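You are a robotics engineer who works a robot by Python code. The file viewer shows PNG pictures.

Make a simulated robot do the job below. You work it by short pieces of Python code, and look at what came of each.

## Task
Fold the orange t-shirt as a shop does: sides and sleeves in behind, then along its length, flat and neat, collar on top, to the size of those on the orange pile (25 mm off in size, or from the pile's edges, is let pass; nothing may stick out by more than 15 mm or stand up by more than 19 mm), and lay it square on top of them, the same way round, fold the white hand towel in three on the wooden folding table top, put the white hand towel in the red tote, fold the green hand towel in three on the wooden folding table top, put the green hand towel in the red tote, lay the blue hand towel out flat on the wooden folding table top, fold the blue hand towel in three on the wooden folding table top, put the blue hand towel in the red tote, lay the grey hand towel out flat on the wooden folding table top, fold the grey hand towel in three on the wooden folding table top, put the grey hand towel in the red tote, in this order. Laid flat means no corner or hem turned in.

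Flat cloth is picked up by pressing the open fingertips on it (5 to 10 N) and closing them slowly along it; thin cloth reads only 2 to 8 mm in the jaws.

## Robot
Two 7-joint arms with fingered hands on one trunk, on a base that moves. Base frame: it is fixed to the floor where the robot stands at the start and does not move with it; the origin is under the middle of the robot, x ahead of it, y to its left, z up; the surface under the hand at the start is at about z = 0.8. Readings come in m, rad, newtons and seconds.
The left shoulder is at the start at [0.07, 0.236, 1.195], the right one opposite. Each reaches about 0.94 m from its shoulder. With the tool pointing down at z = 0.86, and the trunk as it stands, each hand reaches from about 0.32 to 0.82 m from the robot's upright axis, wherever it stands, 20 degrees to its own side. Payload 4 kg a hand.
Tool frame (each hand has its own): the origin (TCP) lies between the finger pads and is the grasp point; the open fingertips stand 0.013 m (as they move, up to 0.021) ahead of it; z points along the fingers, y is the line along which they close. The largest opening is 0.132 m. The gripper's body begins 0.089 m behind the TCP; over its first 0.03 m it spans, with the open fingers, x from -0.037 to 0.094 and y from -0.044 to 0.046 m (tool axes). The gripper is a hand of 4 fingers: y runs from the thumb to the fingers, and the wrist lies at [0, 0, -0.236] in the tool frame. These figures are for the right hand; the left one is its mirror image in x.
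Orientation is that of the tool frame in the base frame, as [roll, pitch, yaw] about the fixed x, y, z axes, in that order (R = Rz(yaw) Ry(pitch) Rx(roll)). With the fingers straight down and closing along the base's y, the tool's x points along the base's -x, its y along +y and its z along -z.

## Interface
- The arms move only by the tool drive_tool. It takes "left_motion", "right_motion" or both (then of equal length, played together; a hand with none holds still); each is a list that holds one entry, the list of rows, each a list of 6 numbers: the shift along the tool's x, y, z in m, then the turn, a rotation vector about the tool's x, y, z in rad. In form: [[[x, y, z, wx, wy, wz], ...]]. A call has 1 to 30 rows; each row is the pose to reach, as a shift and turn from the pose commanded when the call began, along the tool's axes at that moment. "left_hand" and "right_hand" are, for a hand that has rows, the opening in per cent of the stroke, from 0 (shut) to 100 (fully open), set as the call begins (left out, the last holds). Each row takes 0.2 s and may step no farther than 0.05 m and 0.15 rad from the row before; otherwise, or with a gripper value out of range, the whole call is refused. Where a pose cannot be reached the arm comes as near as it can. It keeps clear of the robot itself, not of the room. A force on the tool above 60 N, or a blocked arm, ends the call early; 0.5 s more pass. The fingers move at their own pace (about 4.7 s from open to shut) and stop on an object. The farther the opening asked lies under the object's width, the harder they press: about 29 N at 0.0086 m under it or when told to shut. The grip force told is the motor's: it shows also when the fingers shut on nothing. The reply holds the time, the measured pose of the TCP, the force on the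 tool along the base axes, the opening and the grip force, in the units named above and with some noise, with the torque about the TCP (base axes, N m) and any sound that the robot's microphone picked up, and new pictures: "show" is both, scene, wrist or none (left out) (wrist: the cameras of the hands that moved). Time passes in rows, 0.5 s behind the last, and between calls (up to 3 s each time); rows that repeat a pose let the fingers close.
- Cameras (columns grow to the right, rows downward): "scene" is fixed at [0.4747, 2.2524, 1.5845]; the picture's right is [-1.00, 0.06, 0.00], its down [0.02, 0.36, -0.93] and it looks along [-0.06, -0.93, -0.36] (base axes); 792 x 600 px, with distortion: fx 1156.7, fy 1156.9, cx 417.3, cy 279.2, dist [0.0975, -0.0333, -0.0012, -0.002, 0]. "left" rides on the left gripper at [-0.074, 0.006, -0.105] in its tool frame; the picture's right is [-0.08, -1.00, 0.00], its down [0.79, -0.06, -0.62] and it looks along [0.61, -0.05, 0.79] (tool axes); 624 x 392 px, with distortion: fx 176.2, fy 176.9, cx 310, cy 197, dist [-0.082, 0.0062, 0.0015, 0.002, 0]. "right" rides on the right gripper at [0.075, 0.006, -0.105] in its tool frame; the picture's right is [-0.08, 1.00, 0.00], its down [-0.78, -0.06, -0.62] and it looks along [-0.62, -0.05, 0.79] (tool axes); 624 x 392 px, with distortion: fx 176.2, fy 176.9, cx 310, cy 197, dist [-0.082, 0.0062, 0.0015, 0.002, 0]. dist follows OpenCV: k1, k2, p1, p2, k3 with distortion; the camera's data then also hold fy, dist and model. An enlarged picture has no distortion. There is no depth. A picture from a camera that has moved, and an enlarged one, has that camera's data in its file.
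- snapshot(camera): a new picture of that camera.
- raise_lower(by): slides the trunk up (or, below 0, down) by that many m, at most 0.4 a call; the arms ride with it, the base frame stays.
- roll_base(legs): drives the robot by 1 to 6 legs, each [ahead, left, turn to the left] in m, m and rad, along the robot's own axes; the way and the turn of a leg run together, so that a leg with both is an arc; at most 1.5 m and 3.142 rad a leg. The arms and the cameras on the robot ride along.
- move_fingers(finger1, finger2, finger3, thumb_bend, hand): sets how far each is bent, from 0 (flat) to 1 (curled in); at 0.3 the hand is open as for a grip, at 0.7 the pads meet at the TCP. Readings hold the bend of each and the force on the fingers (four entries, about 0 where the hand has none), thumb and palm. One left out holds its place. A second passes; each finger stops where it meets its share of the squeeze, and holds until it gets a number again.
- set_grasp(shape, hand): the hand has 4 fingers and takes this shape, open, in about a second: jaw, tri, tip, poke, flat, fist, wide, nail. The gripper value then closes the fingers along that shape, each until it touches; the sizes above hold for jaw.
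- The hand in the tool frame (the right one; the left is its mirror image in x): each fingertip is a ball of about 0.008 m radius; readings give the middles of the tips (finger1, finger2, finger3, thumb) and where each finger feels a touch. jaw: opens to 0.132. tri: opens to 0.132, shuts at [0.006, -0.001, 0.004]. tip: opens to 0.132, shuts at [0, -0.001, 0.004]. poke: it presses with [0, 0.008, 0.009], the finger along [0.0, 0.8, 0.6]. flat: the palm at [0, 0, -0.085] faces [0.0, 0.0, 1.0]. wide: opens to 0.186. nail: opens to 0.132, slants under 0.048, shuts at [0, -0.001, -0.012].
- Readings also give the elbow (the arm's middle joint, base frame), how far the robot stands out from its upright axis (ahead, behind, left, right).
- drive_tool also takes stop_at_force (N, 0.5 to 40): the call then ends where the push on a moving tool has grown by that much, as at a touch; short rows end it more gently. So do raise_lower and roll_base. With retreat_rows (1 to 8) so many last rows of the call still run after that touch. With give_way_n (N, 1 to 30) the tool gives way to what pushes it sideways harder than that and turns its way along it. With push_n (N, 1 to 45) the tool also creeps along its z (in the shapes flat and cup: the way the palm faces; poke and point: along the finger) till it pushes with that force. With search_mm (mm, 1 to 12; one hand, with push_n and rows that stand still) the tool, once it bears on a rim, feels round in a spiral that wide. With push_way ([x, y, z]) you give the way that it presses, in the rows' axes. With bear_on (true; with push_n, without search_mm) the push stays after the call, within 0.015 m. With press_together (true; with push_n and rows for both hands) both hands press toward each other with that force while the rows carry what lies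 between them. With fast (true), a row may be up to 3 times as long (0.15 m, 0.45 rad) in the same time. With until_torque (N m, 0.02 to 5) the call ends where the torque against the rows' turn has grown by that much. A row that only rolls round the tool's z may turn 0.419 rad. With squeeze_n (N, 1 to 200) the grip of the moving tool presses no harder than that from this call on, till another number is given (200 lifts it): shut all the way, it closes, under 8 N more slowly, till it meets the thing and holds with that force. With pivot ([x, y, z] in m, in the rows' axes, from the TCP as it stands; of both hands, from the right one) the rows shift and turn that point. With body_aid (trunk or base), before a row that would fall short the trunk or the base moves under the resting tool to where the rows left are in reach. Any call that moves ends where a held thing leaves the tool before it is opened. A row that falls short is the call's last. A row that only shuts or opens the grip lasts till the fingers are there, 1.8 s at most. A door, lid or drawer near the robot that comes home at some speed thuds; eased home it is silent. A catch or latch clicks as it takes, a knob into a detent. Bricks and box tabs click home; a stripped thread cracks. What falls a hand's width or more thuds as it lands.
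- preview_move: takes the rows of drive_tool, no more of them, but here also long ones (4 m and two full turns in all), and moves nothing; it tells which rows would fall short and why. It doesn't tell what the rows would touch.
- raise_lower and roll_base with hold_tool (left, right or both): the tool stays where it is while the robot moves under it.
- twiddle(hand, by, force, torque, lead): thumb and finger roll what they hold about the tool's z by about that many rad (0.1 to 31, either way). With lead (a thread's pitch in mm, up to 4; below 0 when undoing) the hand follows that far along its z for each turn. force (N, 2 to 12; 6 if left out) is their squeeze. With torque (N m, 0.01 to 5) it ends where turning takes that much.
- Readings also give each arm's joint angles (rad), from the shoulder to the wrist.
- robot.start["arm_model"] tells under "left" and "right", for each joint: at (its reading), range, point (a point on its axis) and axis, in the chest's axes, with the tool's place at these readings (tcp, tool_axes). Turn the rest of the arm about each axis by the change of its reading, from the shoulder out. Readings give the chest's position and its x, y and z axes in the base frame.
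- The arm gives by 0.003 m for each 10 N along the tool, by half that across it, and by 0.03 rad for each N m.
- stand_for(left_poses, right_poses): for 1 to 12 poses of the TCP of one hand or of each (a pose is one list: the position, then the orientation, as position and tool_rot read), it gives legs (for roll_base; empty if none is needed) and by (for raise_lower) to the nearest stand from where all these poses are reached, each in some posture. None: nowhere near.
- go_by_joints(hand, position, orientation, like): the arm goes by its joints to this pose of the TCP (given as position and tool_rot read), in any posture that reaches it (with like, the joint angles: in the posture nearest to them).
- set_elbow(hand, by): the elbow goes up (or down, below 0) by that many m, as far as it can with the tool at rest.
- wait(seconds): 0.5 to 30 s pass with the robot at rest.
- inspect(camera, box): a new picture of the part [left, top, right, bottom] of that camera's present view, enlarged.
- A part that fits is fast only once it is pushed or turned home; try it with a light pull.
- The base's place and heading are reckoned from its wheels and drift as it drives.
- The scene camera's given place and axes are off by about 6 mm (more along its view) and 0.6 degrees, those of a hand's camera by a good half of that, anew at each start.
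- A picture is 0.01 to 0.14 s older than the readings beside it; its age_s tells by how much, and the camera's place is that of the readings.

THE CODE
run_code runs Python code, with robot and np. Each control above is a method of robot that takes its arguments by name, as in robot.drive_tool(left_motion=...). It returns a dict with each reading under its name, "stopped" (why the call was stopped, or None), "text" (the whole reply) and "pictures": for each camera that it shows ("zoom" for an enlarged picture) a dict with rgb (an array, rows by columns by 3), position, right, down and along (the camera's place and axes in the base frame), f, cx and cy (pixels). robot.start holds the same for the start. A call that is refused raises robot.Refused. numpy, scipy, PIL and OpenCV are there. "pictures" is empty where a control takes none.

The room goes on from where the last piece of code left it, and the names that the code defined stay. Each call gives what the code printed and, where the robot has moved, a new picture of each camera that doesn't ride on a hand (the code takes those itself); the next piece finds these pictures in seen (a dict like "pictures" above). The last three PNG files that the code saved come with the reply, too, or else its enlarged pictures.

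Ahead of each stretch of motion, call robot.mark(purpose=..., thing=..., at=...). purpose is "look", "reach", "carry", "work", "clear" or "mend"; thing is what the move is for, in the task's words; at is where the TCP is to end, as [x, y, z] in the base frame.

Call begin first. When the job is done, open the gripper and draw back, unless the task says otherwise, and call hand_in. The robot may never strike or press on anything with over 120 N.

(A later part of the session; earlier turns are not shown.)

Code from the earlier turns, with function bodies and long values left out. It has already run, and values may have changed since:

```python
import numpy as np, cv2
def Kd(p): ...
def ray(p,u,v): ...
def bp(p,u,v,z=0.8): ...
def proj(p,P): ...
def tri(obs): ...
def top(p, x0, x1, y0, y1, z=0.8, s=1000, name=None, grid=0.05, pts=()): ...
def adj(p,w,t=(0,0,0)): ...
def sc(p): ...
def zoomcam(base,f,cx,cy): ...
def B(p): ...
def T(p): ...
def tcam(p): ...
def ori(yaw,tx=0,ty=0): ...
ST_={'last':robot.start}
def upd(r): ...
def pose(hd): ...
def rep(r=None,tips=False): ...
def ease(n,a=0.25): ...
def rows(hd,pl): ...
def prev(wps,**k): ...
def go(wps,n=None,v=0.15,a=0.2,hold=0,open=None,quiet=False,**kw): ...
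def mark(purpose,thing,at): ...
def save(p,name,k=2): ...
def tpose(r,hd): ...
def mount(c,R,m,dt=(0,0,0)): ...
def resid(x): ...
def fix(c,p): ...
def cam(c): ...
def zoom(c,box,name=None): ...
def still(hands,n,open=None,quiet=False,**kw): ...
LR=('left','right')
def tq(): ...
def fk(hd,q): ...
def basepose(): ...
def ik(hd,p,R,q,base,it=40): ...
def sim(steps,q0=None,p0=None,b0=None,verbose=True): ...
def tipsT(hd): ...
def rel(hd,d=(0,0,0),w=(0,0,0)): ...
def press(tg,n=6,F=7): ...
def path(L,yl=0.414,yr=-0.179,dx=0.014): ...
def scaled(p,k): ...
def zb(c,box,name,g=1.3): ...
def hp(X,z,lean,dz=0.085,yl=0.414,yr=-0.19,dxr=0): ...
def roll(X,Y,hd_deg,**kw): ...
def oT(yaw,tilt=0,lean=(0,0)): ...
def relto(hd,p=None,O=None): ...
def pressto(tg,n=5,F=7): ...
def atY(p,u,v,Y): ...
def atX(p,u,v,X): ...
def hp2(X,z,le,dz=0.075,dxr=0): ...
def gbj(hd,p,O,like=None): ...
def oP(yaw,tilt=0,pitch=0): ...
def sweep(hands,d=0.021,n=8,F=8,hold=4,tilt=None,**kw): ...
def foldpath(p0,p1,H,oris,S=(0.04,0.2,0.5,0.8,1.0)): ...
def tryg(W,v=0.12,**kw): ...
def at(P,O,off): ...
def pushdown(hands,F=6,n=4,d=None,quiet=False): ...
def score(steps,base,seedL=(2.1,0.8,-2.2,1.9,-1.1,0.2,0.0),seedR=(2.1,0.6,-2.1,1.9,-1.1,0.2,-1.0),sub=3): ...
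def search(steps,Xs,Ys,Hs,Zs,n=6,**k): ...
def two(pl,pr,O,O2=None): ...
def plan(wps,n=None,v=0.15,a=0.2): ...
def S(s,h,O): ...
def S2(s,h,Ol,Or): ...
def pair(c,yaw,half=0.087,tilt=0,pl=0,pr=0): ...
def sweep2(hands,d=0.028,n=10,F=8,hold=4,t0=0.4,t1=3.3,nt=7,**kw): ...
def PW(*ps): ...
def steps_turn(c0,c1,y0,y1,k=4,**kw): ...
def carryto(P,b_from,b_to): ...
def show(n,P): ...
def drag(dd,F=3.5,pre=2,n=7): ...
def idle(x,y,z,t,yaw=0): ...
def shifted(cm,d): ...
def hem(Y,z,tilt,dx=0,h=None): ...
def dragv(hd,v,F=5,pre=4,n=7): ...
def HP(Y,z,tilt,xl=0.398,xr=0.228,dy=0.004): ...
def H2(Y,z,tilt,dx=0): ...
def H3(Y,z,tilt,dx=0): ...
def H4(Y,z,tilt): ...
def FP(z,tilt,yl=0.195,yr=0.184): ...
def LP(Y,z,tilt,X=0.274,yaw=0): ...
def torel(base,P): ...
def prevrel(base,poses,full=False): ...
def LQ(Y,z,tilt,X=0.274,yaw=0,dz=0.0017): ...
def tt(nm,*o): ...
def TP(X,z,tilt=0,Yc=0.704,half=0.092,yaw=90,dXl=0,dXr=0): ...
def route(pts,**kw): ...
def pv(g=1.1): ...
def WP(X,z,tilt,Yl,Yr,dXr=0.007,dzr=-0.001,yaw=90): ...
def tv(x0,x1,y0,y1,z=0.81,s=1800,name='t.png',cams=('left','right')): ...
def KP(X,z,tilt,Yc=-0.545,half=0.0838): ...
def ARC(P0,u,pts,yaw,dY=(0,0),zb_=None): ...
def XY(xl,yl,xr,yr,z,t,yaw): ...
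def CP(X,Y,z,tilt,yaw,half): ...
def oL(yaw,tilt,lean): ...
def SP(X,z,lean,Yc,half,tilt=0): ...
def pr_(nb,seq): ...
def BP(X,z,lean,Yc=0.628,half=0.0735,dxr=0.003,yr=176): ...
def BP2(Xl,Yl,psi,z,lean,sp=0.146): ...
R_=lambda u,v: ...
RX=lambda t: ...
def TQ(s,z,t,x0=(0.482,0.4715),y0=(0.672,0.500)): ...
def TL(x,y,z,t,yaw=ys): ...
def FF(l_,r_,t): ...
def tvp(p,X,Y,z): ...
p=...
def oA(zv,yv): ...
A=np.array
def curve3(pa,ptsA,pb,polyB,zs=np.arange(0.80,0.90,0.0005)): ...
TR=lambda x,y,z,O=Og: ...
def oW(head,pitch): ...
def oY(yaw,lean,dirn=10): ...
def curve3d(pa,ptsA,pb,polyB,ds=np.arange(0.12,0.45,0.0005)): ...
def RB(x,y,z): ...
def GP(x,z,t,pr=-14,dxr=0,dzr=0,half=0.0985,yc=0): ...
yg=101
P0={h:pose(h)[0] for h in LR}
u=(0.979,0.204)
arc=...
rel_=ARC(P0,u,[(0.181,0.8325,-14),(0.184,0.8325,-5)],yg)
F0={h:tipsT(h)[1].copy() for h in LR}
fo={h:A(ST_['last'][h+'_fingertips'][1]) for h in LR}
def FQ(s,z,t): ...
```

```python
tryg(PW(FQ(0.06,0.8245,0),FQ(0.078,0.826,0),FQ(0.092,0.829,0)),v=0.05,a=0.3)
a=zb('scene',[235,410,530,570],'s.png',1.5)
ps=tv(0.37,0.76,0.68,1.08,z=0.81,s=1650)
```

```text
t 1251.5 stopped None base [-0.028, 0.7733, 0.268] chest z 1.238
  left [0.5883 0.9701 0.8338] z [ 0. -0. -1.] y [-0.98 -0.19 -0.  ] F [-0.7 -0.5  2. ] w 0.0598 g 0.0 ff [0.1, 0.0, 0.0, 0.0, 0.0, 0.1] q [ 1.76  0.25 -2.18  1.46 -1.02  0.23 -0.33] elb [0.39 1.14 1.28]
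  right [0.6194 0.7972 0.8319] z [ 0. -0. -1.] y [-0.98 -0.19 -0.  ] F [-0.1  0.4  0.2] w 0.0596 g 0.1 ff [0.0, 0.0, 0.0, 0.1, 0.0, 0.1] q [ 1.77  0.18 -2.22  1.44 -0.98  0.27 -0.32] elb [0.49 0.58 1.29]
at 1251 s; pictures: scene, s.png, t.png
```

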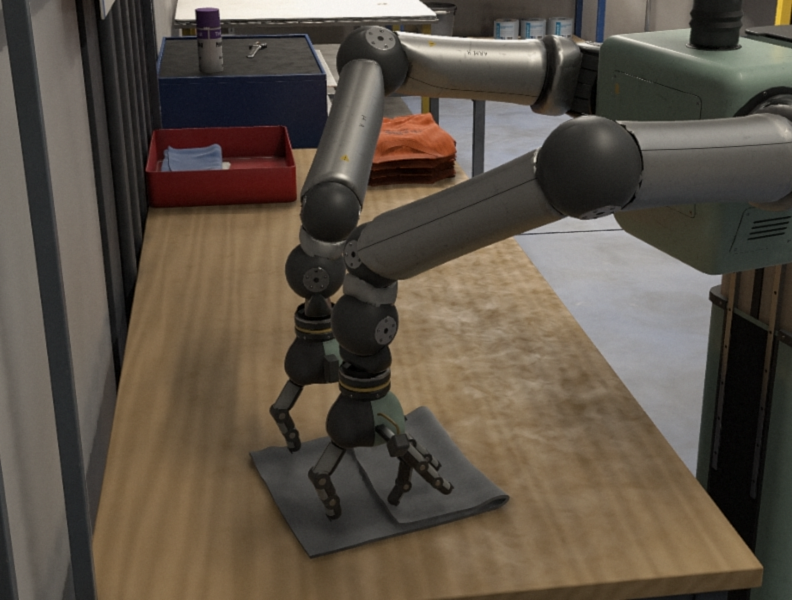

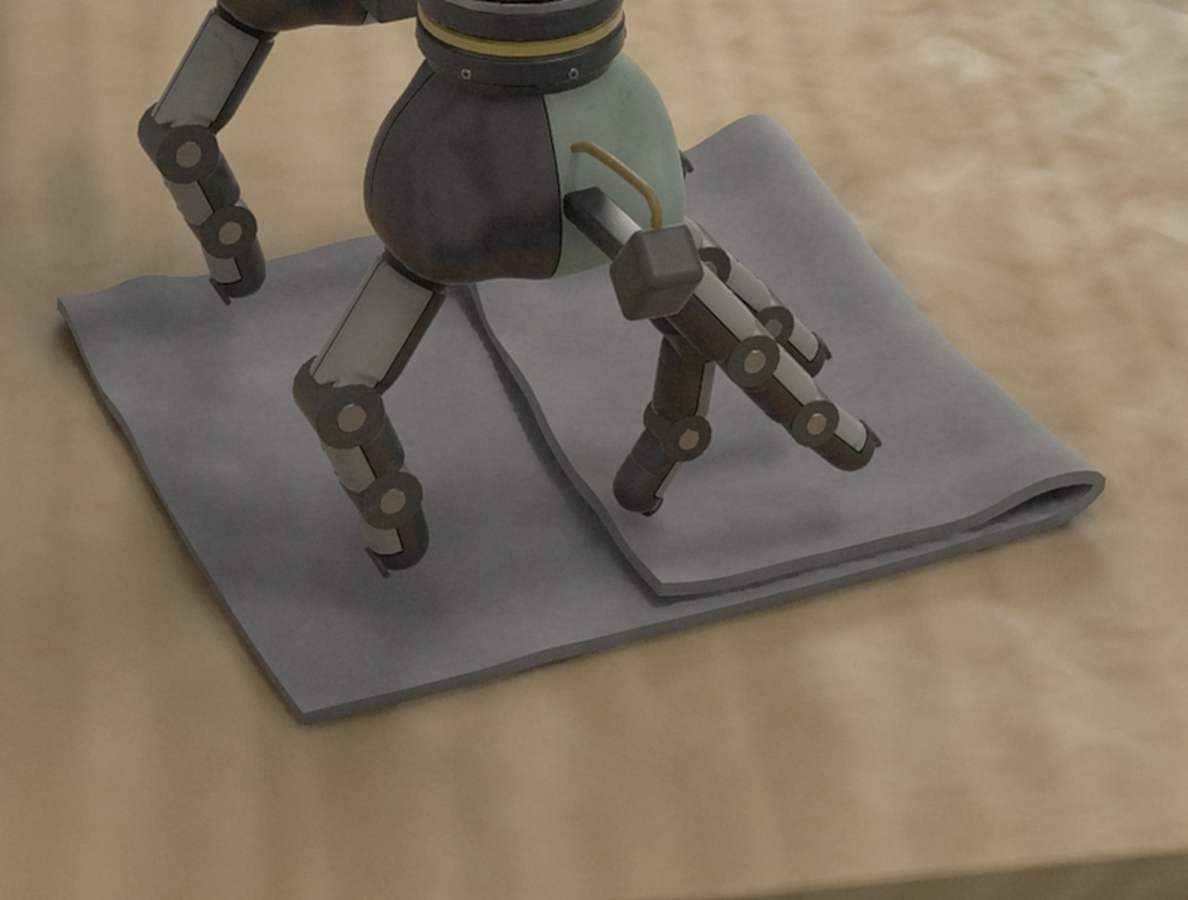

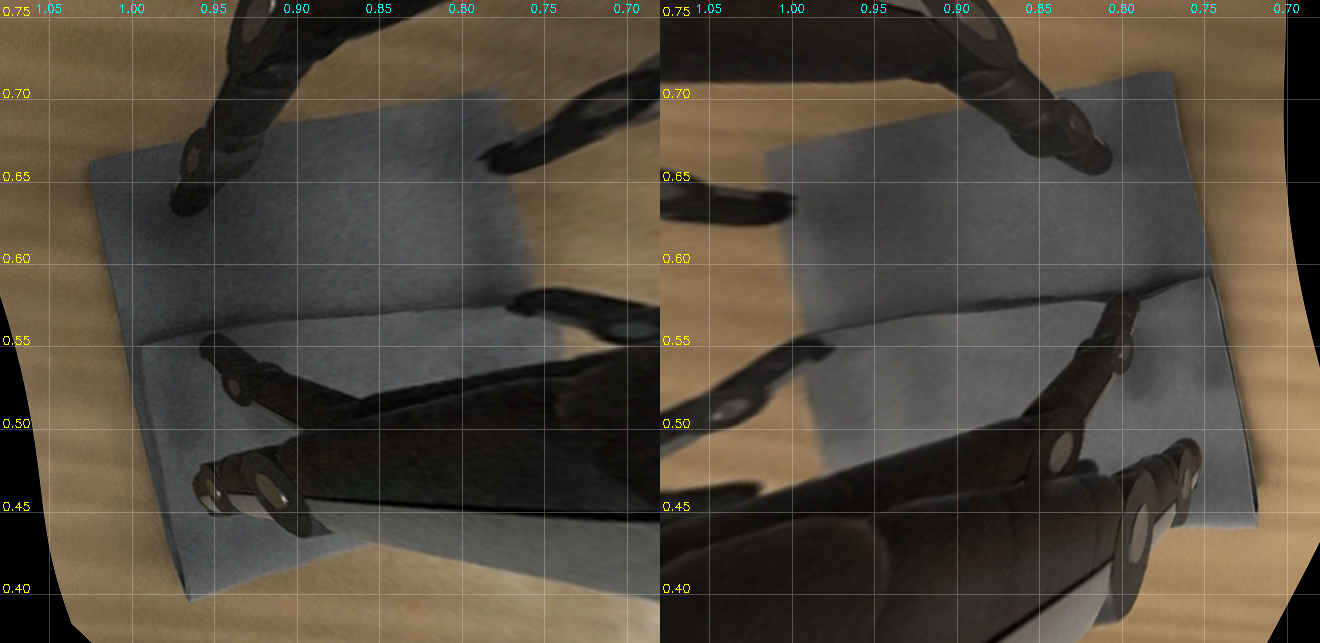

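```python
mark('mend','grey hand towel',(0.526,0.866,0.82))
yg=101.5
Pq={'left':(A([0.512,0.9496,0.8245]),oP(yg,-3.0)),'right':(A([0.5396,0.7818,0.8228]),oP(yg,-2.8))}
tryg(PW(XY(0.56,0.962,0.59,0.791,0.845,-2,yg),XY(0.515,0.950,0.543,0.7825,0.842,-3,yg),Pq),n=10,open=81,quiet=True)
pressto({h:(None,Pq[h][1]) for h in LR},5,6)
print(tipsT('left').round(4),tipsT('right').round(4))
ps=tv(0.37,0.66,0.68,1.04,z=0.812,s=1900)
```

```text
t 1255.5 stopped None base [-0.028, 0.7733, 0.268] chest z 1.2375
  left [0.5116 0.9496 0.8205] z [-0.05 -0.01 -1.  ] y [-0.98 -0.2   0.05] F [-0.3 -0.6  3. ] w 0.1065 g 0.0 ff [0.0, 0.1, 0.0, 0.0, 0.1, 0.0] q [ 1.73  0.31 -2.14  1.71 -1.05  0.13 -0.18] elb [0.38 1.16 1.27]
  right [0.5391 0.7821 0.8173] z [-0.04 -0.01 -1.  ] y [-0.98 -0.19  0.04] F [-0.9  0.5  3.9] w 0.1069 g 0.1 ff [0.0, 0.1, 0.1, 0.0, 0.0, 0.0] q [ 1.77  0.26 -2.2   1.71 -0.98  0.15 -0.17] elb [0.49 0.55 1.29]
   left tool torque [ 0.18 -0.03 -0.01] tool F [ 0.5  0.5 -3. ]
   right tool torque [0.19 0.06 0.  ] tool F [-0.6  0.9 -3.9]
[[0.4115 0.9528 0.8332]
 [0.4524 0.9377 0.8185]
 [0.4155 0.9065 0.8385]
 [0.5732 0.9621 0.8145]] [[0.4443 0.74   0.8338]
 [0.4802 0.7702 0.8136]
 [0.4341 0.7845 0.8331]
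 [0.6005 0.7943 0.8116]]
at 1255 s; pictures: scene, t.png
```

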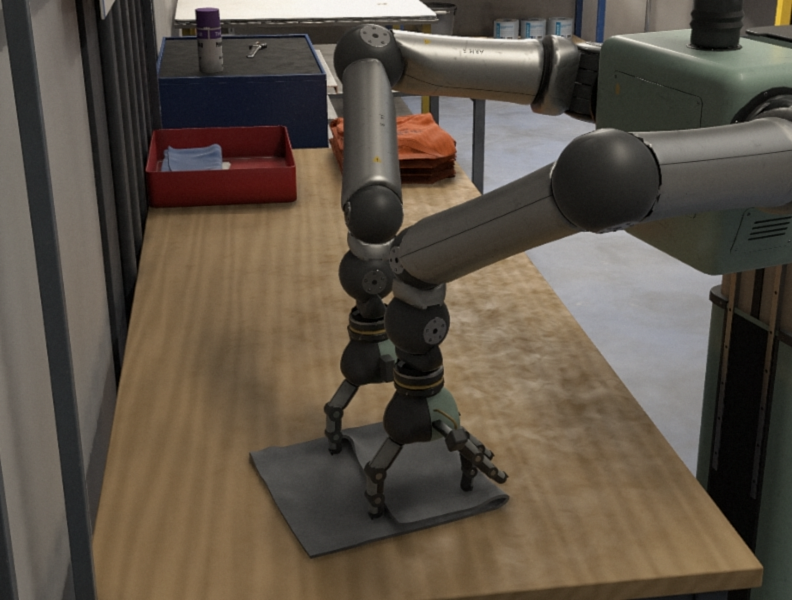

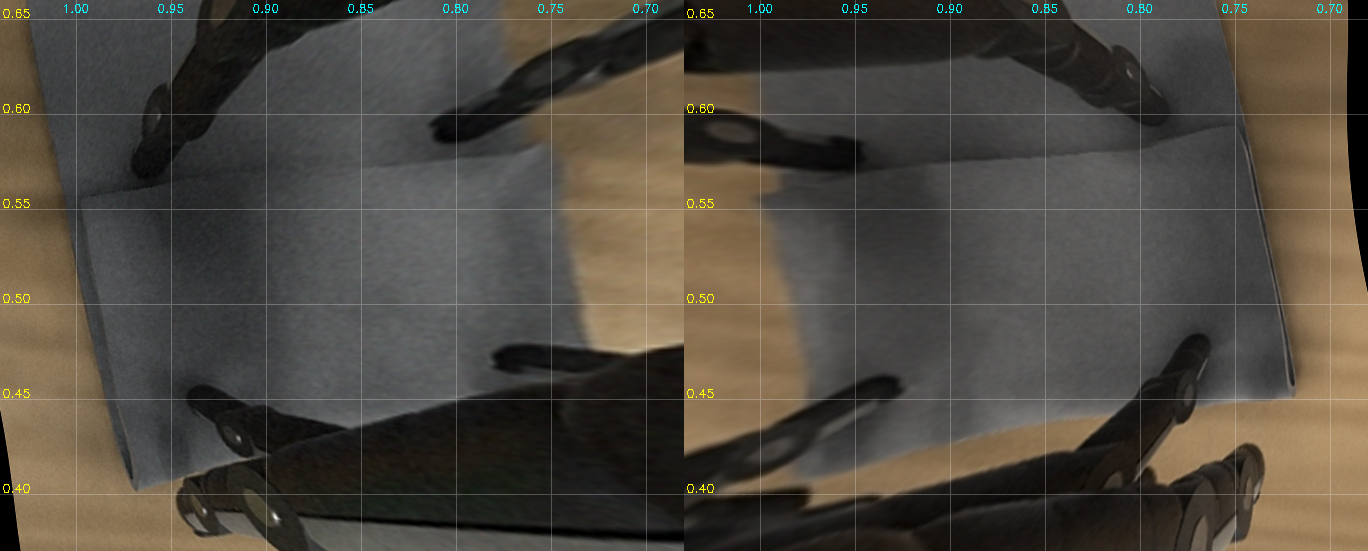

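```python
rep(tips=True)
zb('scene',[235,400,530,570],'a.png')
```

```text
t 1255.5 stopped None base [-0.028, 0.7733, 0.268] chest z 1.2375
  left [0.5116 0.9496 0.8205] z [-0.05 -0.01 -1.  ] y [-0.98 -0.2   0.05] F [-0.3 -0.6  3. ] w 0.1065 g 0.0 ff [0.0, 0.1, 0.0, 0.0, 0.1, 0.0] q [ 1.73  0.31 -2.14  1.71 -1.05  0.13 -0.18] elb [0.38 1.16 1.27]
    tips [[-0.0229, 0.098, -0.0081], [0.0, 0.0603, 0.0049], [0.0233, 0.1035, -0.013], [-0.0002, -0.063, 0.003]] [0.05, 0.38, 0.01, 0.38]
  right [0.5391 0.7821 0.8173] z [-0.04 -0.01 -1.  ] y [-0.98 -0.19  0.04] F [-0.9  0.5  3.9] w 0.1069 g 0.1 ff [0.0, 0.1, 0.1, 0.0, 0.0, 0.0] q [ 1.77  0.26 -2.2   1.71 -0.98  0.15 -0.17] elb [0.49 0.55 1.29]
    tips [[0.0227, 0.1018, -0.0124], [0.0001, 0.0599, 0.0061], [-0.0229, 0.1031, -0.0116], [0.0, -0.0628, 0.0032]] [0.02, 0.38, 0.01, 0.38]
at 1255 s; pictures: a.png
```

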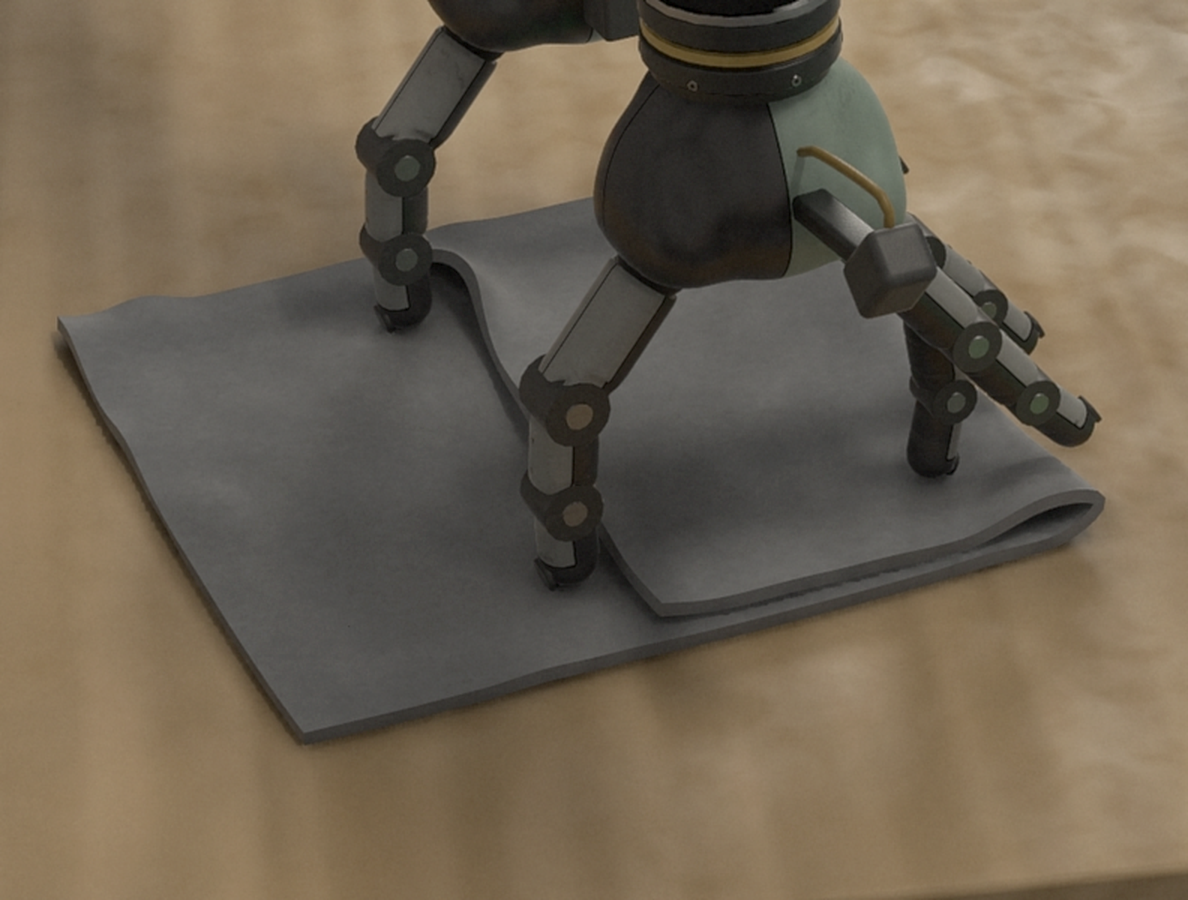

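```python
pv(1.5)
for h in LR: print(h,np.round(tipsT(h),4))
tq()
```

```text
left [[0.4115 0.9528 0.8332]
 [0.4524 0.9377 0.8185]
 [0.4155 0.9065 0.8385]
 [0.5732 0.9621 0.8145]]
right [[0.4443 0.74   0.8338]
 [0.4802 0.7702 0.8136]
 [0.4341 0.7845 0.8331]
 [0.6005 0.7943 0.8116]]
   left tool torque [ 0.18 -0.03 -0.01] tool F [ 0.5  0.5 -3. ]
   right tool torque [0.19 0.06 0.  ] tool F [-0.6  0.9 -3.9]
at 1255 s; pictures: lr.png
```

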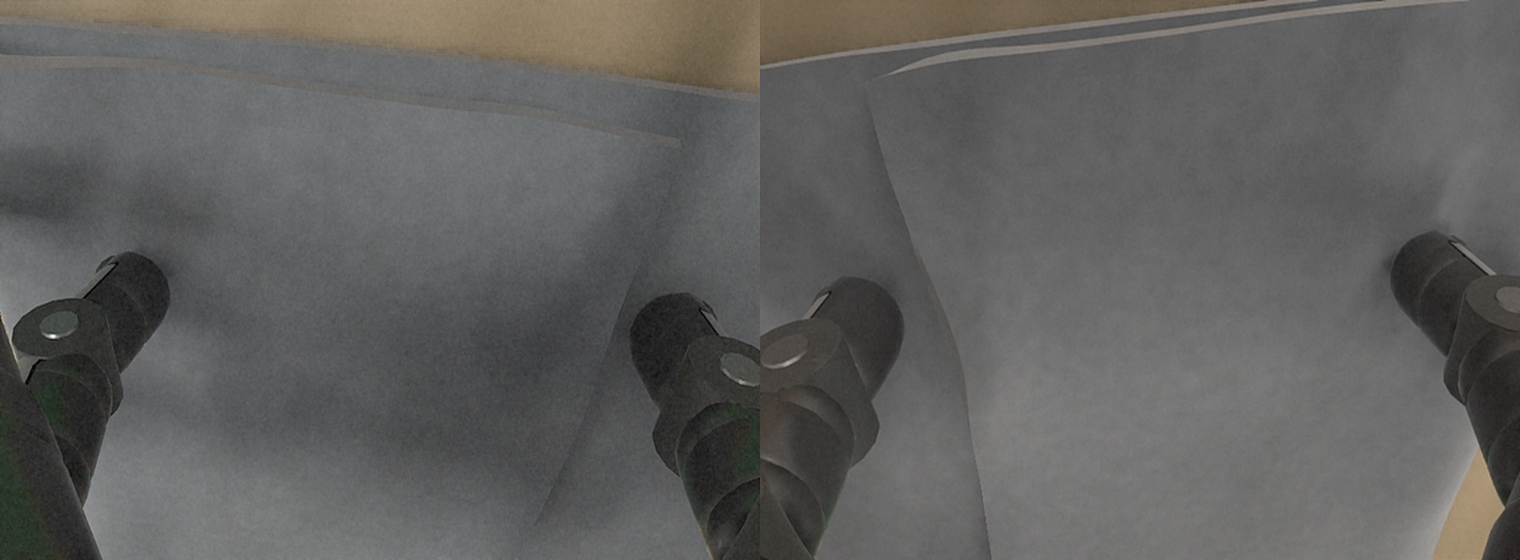

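```python
mark('mend','grey hand towel',[0.50,0.947,0.82])
r=upd(robot.drive_tool(left_motion=[[[0,0,0,float(np.radians(-1.0*s)),0,0] for s in (0,)]*1],right_motion=[[[0]*6]]) ) if False else None
# sign check: which way does a turn about tool x lower the finger side?
R=pose('left')[1];from scipy.spatial.transform import Rotation as Rot_
print((R*Rot_.from_rotvec([0.02,0,0])).apply([0,0.06,0])-R.apply([0,0.06,0]))
```

```text
[-0.00004375 -0.00001123 -0.00119913]
at 1255 s; pictures: none, as the robot has not moved
```

```python
a=float(np.radians(1.0))
r=upd(robot.drive_tool(left_motion=[[[0,0,0,a*1.3,0,0]]*4],right_motion=[[[0,0,0,a*0.7,0,0]]*4],push_n=5.5));rep(tips=True);tq()
for h in LR: print(h,np.round(tipsT(h)[[1,3]],4))
```

```text
t 1256.8 stopped None base [-0.028, 0.7733, 0.268] chest z 1.2376
  left [0.5117 0.9493 0.8193] z [-0.03 -0.01 -1.  ] y [-0.98 -0.21  0.03] F [-1.  -0.1  5.1] w 0.1074 g 0.1 ff [0.1, 0.1, 0.0, 0.1, 0.1, 0.1] q [ 1.73  0.32 -2.14  1.72 -1.04  0.1  -0.16] elb [0.38 1.16 1.27]
    tips [[-0.0229, 0.098, -0.0081], [-0.0001, 0.0629, 0.0048], [0.0233, 0.1035, -0.013], [-0.0002, -0.0633, 0.0037]] [0.05, 0.37, 0.01, 0.37]
  right [0.539  0.782  0.8168] z [-0.03 -0.   -1.  ] y [-0.98 -0.19  0.03] F [-1.   0.4  7.2] w 0.1087 g 0.0 ff [0.0, 0.0, 0.1, 0.1, 0.1, 0.1] q [ 1.77  0.26 -2.2   1.72 -0.98  0.13 -0.16] elb [0.49 0.55 1.29]
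    tips [[0.0227, 0.1018, -0.0124], [0.0004, 0.0616, 0.0052], [-0.0229, 0.1031, -0.0116], [0.0002, -0.0627, 0.0039]] [0.02, 0.37, 0.01, 0.37]
   left tool torque [ 0.17 -0.05 -0.  ] tool F [-0.1  1.2 -5.1]
   right tool torque [ 0.35  0.05 -0.01] tool F [-0.6  1.1 -7.2]
left [[0.45   0.9364 0.8164]
 [0.5735 0.9624 0.8137]]
right [[0.4785 0.7695 0.8134]
 [0.6004 0.794  0.811 ]]
at 1257 s; pictures: scene
```

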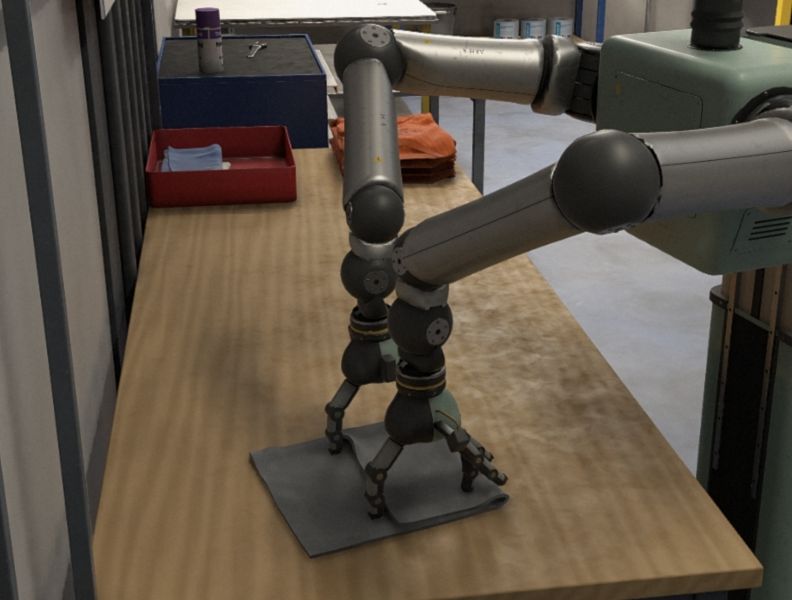

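```python
u3=A([0.979,0.204,0])
def rws(h,d,t,n=5,hold=1):
    rw=[rel(h,-u3*d*min(1,(i+1)/(n-1)))[:3]+[float(np.radians(t*min(1,(i+1)/2))),0,0] for i in range(n)]
    return [rw+[rw[-1]]*hold]
r=upd(robot.drive_tool(left_motion=rws('left',0.010,0.2),right_motion=rws('right',0.0055,0.5),left_hand=96,right_hand=90,push_n=5.5));rep(tips=True);tq()
for h in LR: print(h,np.round(tipsT(h)[[1,3]],4))
zb('scene',[235,400,530,570],'a.png');pv(1.5)
```

```text
t 1258.5 stopped None base [-0.028, 0.7733, 0.268] chest z 1.2375
  left [0.5015 0.9469 0.8209] z [-0.03 -0.   -1.  ] y [-0.98 -0.2   0.03] F [-1.6 -1.   9.6] w 0.1199 g 3.7 ff [0.0, 0.0, 0.0, 0.1, 0.1, 0.0] q [ 1.73  0.32 -2.13  1.76 -1.05  0.08 -0.13] elb [0.38 1.16 1.28]
    tips [[-0.0229, 0.0907, -0.002], [-0.0004, 0.0604, 0.0093], [0.023, 0.0913, -0.0026], [-0.0009, -0.0619, 0.0057]] [0.15, 0.38, 0.13, 0.35]
  right [0.534  0.7809 0.8159] z [-0.02 -0.   -1.  ] y [-0.98 -0.19  0.02] F [0.4 0.8 4.3] w 0.1214 g 4.1 ff [0.0, 0.0, 0.0, 0.0, 0.0, 0.0] q [ 1.76  0.27 -2.2   1.74 -0.98  0.11 -0.15] elb [0.49 0.55 1.29]
    tips [[0.0227, 0.1018, -0.0124], [-0.0001, 0.0678, 0.0057], [-0.0229, 0.1031, -0.0116], [-0.0002, -0.0729, 0.004]] [0.02, 0.33, 0.01, 0.33]
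   left tool torque [ 0.11 -0.02 -0.02] tool F [ 0.6  2.  -9.5]
   right tool torque [0.15 0.05 0.  ] tool F [-0.7 -0.4 -4.3]
left [[0.4421 0.9349 0.8133]
 [0.5618 0.9604 0.8134]]
right [[0.4674 0.7678 0.8119]
 [0.6053 0.7953 0.8101]]
at 1258 s; pictures: scene, a.png, lr.png
```

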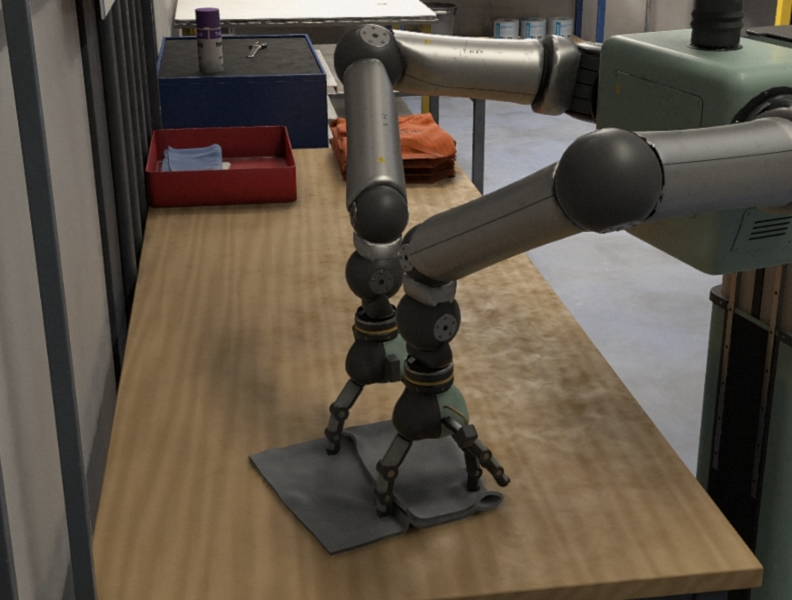

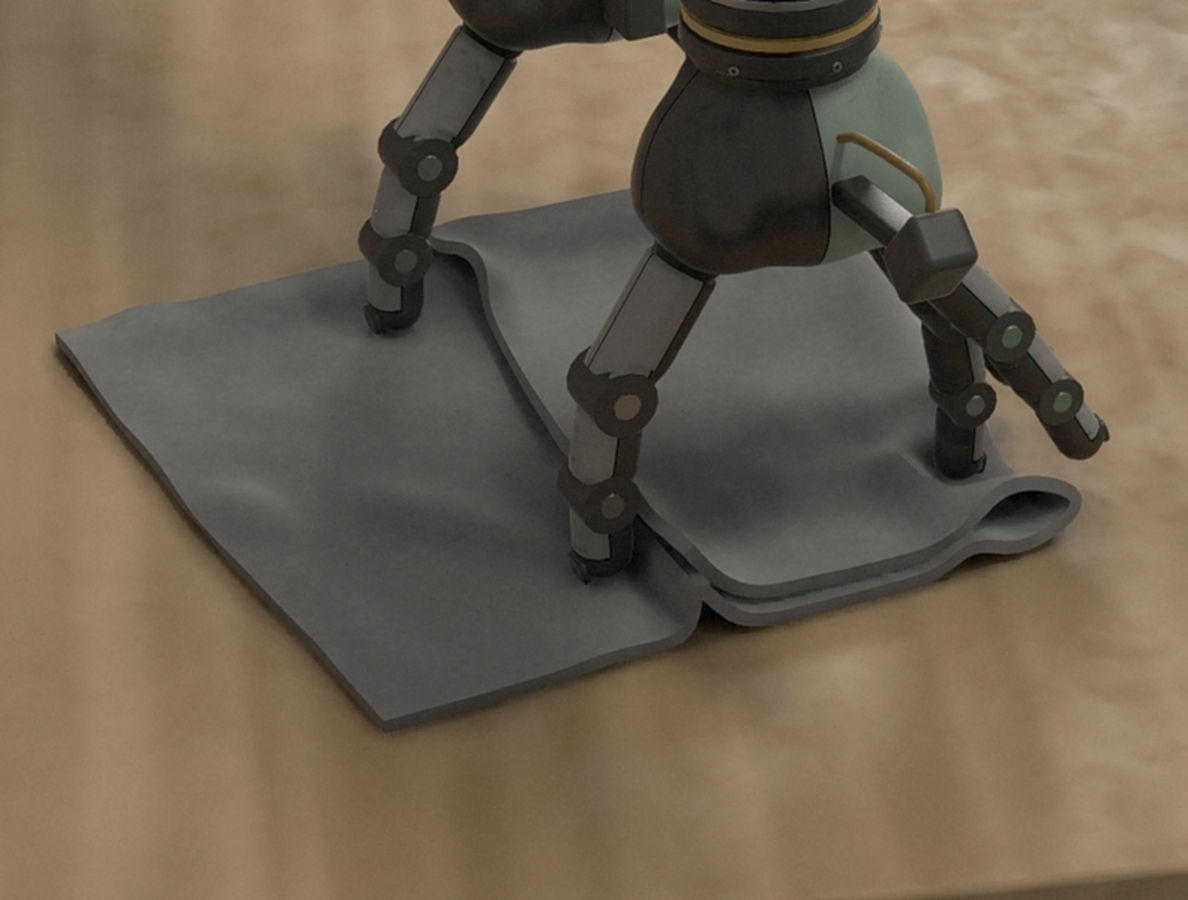

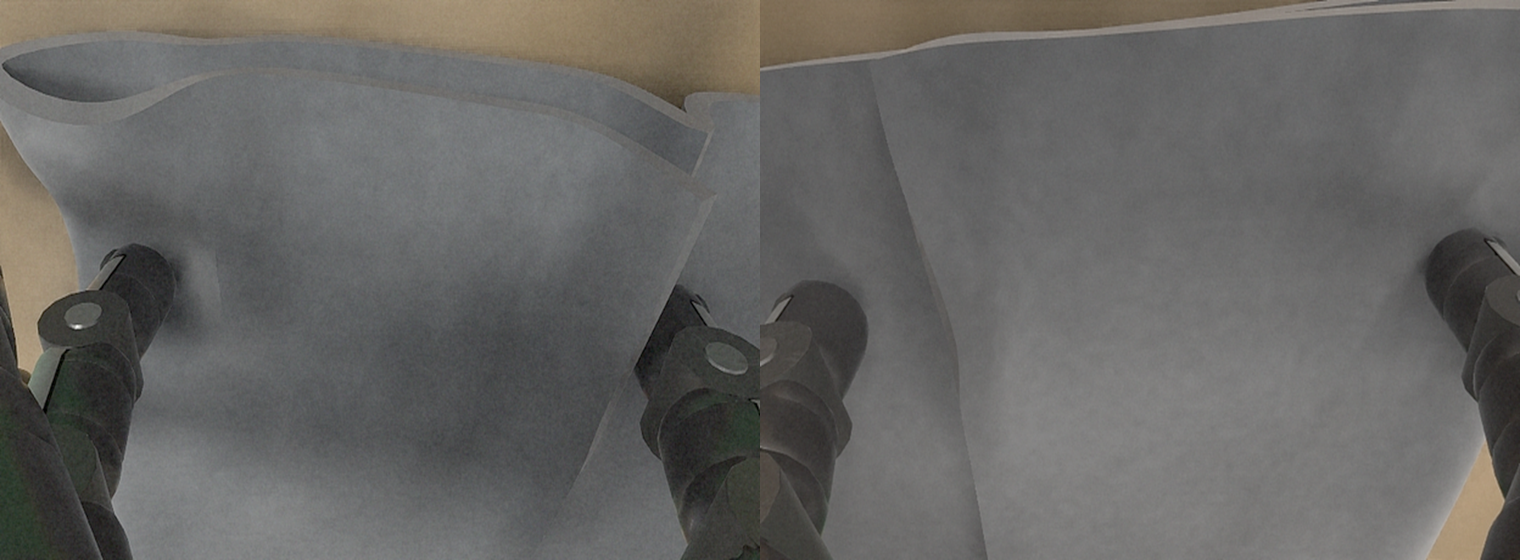

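```python
print(ST_['last']['text'])
p=robot.snapshot('left');print([k for k in p.keys()])
tv(0.36,0.78,0.66,1.08,z=0.812,s=1800)
```

```text
time: 1258.5
left_position: [0.4128, 0.9888, 0.8209]
left_tool_rot: [3.113, 0.004, -1.274]
left_force: [-1.5, -1.1, 9.6]
left_mean force: [-1.04, -0.51, 9.36]
left_ft_torque: [0.05, -0.1, 0.02]
left_width: 0.1199
left_grip_force: 3.7
left_shape: tip
left_bend: [0.15, 0.38, 0.13, 0.35]
left_finger forces: [0.0, 0.0, 0.0, 0.1, 0.1, 0.0]
left_fingertips: [[-0.0229, 0.0907, -0.002], [-0.0004, 0.0604, 0.0093], [0.023, 0.0913, -0.0026], [-0.0009, -0.0619, 0.0057]]
left_joint angles: [1.731, 0.323, -2.129, 1.759, -1.052, 0.084, -0.133]
left_elbow: [0.275, 1.1899, 1.276]
right_position: [0.4603, 0.8265, 0.8159]
right_tool_rot: [3.117, 0.002, -1.283]
right_force: [0.3, 0.8, 4.3]
right_mean force: [0.1, 0.9, 3.44]
right_ft_torque: [-0.01, -0.16, 0.0]
right_width: 0.1214
right_grip_force: 4.1
right_shape: tip
right_bend: [0.02, 0.33, 0.01, 0.33]
right_finger forces: [0.0, 0.0, 0.0, 0.0, 0.0, 0.0]
right_fingertips: [[0.0227, 0.1018, -0.0124], [-0.0001, 0.0678, 0.0057], [-0.0229, 0.1031, -0.0116], [-0.0002, -0.0729, 0.004]]
right_joint angles: [1.765, 0.269, -2.197, 1.742, -0.977, 0.113, -0.148]
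right_elbow: [0.442, 0.59, 1.2859]
left joints allow a turn about the tool's z of: [2.967, -3.316]
right joints allow a turn about the tool's z of: [3.316, -2.967]
trunk travel left (down, up): [-0.717, 0.223]
robot x, y, heading: [-0.028, 0.7733, 0.268]
stands out: [0.57, 0.29, 0.4, 0.38]
chest position: [-0.0283, 0.7751, 1.2375]
chest axes: [[0.9644, 0.2646, -0.0029], [-0.2646, 0.9644, 0.0], [0.0029, 0.0007, 1.0]]
Traceback (most recent call last):
  File "code471", line 2, in <module>
    p=robot.snapshot('left');print([k for k in p.keys()])
TypeError: Robot.__getattr__.<locals>.call() takes 0 positional arguments but 1 was given
at 1258 s; pictures: none, as the robot has not moved
```

```python
tv(0.36,0.78,0.66,1.08,z=0.812,s=1800)
pS=zb('scene',[235,400,530,570],'a.png')
```

```text
at 1258 s; pictures: t.png, a.png
```

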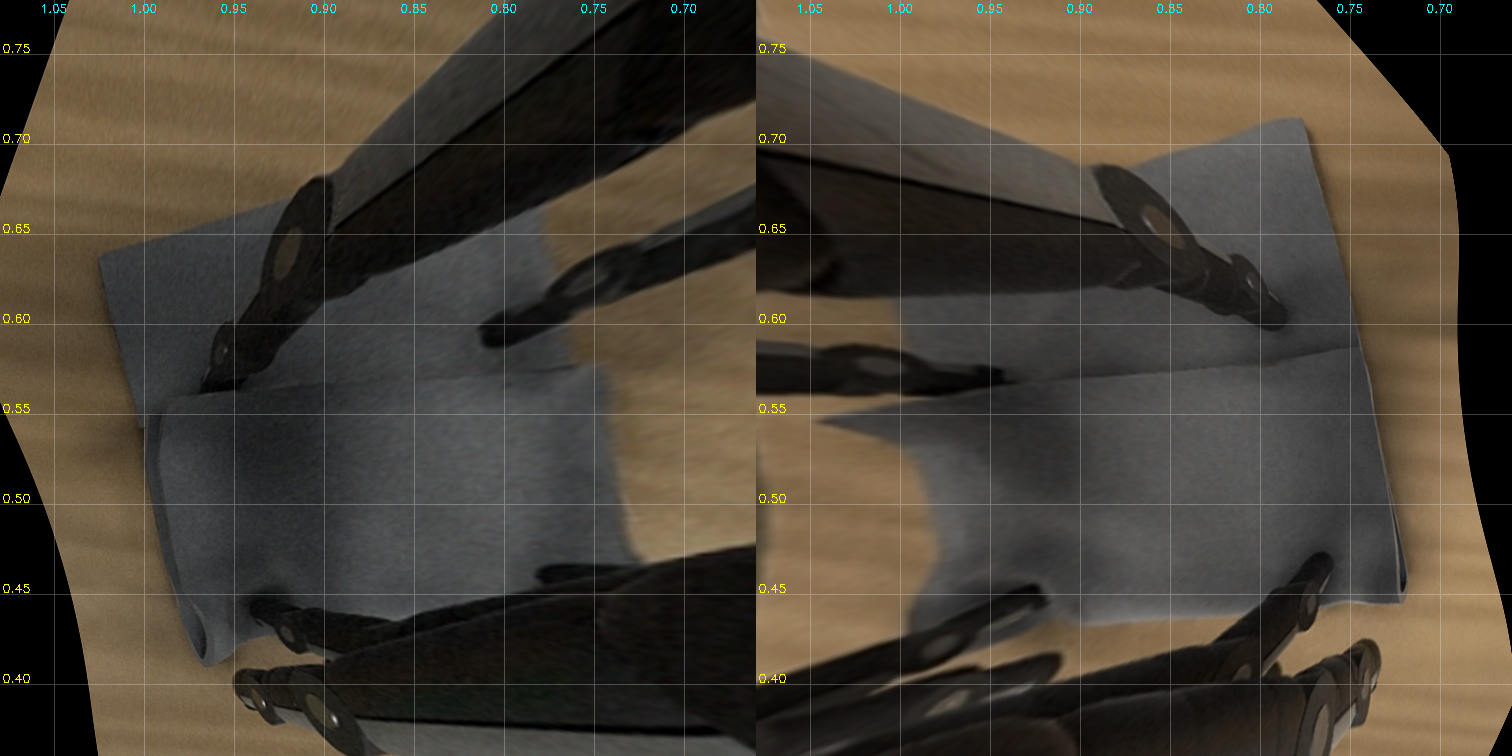

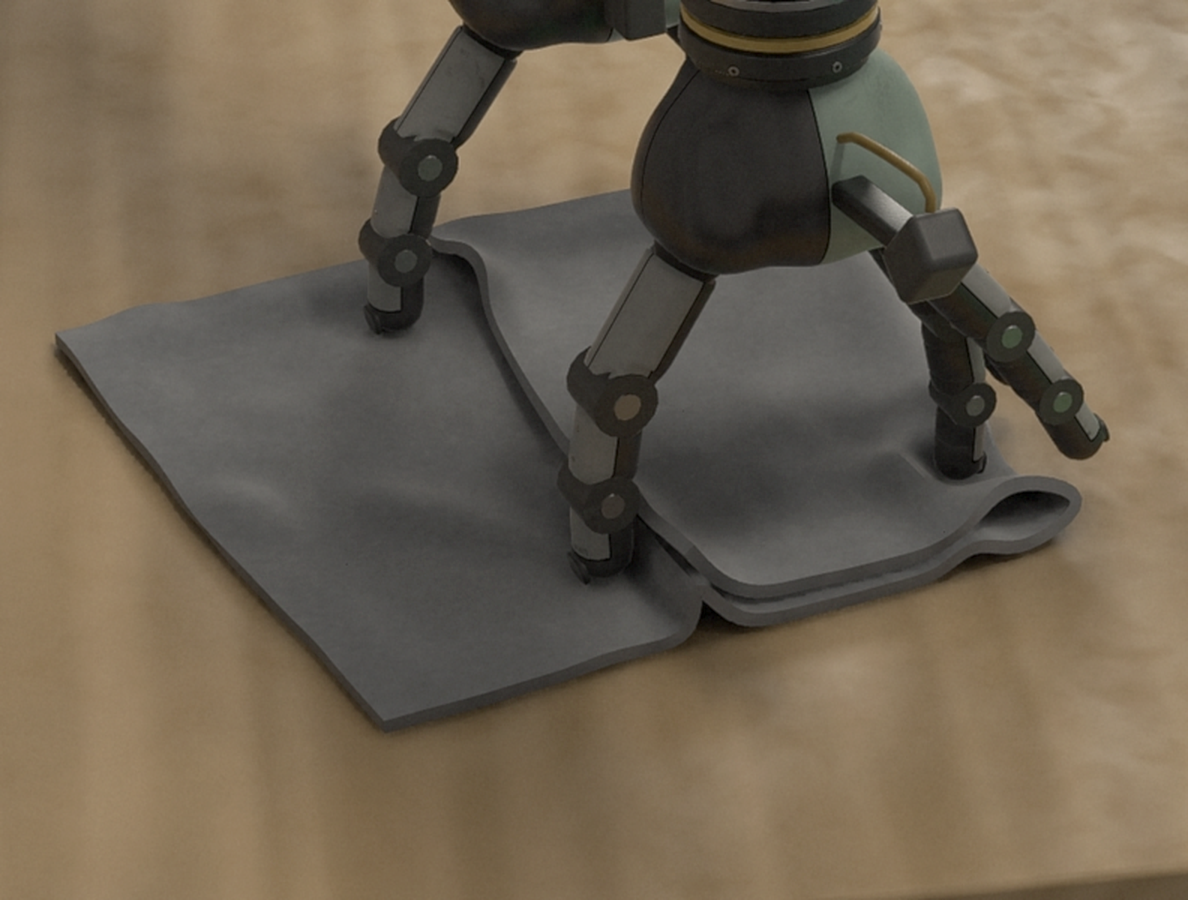

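```python
mark('mend','grey hand towel',[0.535,0.955,0.85])
p,R=pose('left')
go({'left':[(p+[0,0,0.022],R)]},v=0.08,quiet=True)
r=go({'left':[(A([0.520,0.951,0.850]),oP(101.5,-2)),(A([0.538,0.955,0.848]),oP(101.5,-2))]},n=9,open=45,quiet=True);rep(tips=True)
print(np.round(tipsT('left'),4))
zb('scene',[235,400,530,570],'a.png');tv(0.36,0.78,0.66,1.08,z=0.812,s=1800)
```

```text
t 1262.3 stopped None base [-0.028, 0.7733, 0.268] chest z 1.2376
  left [0.5376 0.9551 0.848 ] z [-0.03 -0.01 -1.  ] y [-0.98 -0.2   0.03] F [-1.  -0.2  1.7] w 0.0587 g 0.1 ff [0.1, 0.0, 0.1, 0.1, 0.0, 0.1] q [ 1.77  0.31 -2.11  1.66 -1.09  0.18 -0.22] elb [0.38 1.16 1.29]
    tips [[-0.023, 0.0984, -0.0092], [0.0001, 0.037, 0.0052], [0.023, 0.0969, -0.0086], [0.0002, -0.039, 0.0036]] [0.04, 0.52, 0.04, 0.52]
  right [0.5346 0.781  0.8174] z [-0.02 -0.   -1.  ] y [-0.98 -0.19  0.02] F [-0.   0.8  1.8] w 0.1023 g 0.4 ff [0.0, 0.1, 0.1, 0.0, 0.1, 0.1] q [ 1.77  0.27 -2.2   1.75 -0.98  0.11 -0.15] elb [0.49 0.55 1.29]
    tips [[0.0229, 0.1, -0.0102], [-0.0008, 0.0587, 0.0045], [-0.0228, 0.0995, -0.0093], [-0.0002, -0.0611, 0.0048]] [0.03, 0.39, 0.04, 0.39]
[[0.437  0.9582 0.8602]
 [0.5013 0.9476 0.844 ]
 [0.4476 0.9134 0.8597]
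 [0.5758 0.9626 0.8432]]
at 1262 s; pictures: scene, a.png, t.png
```

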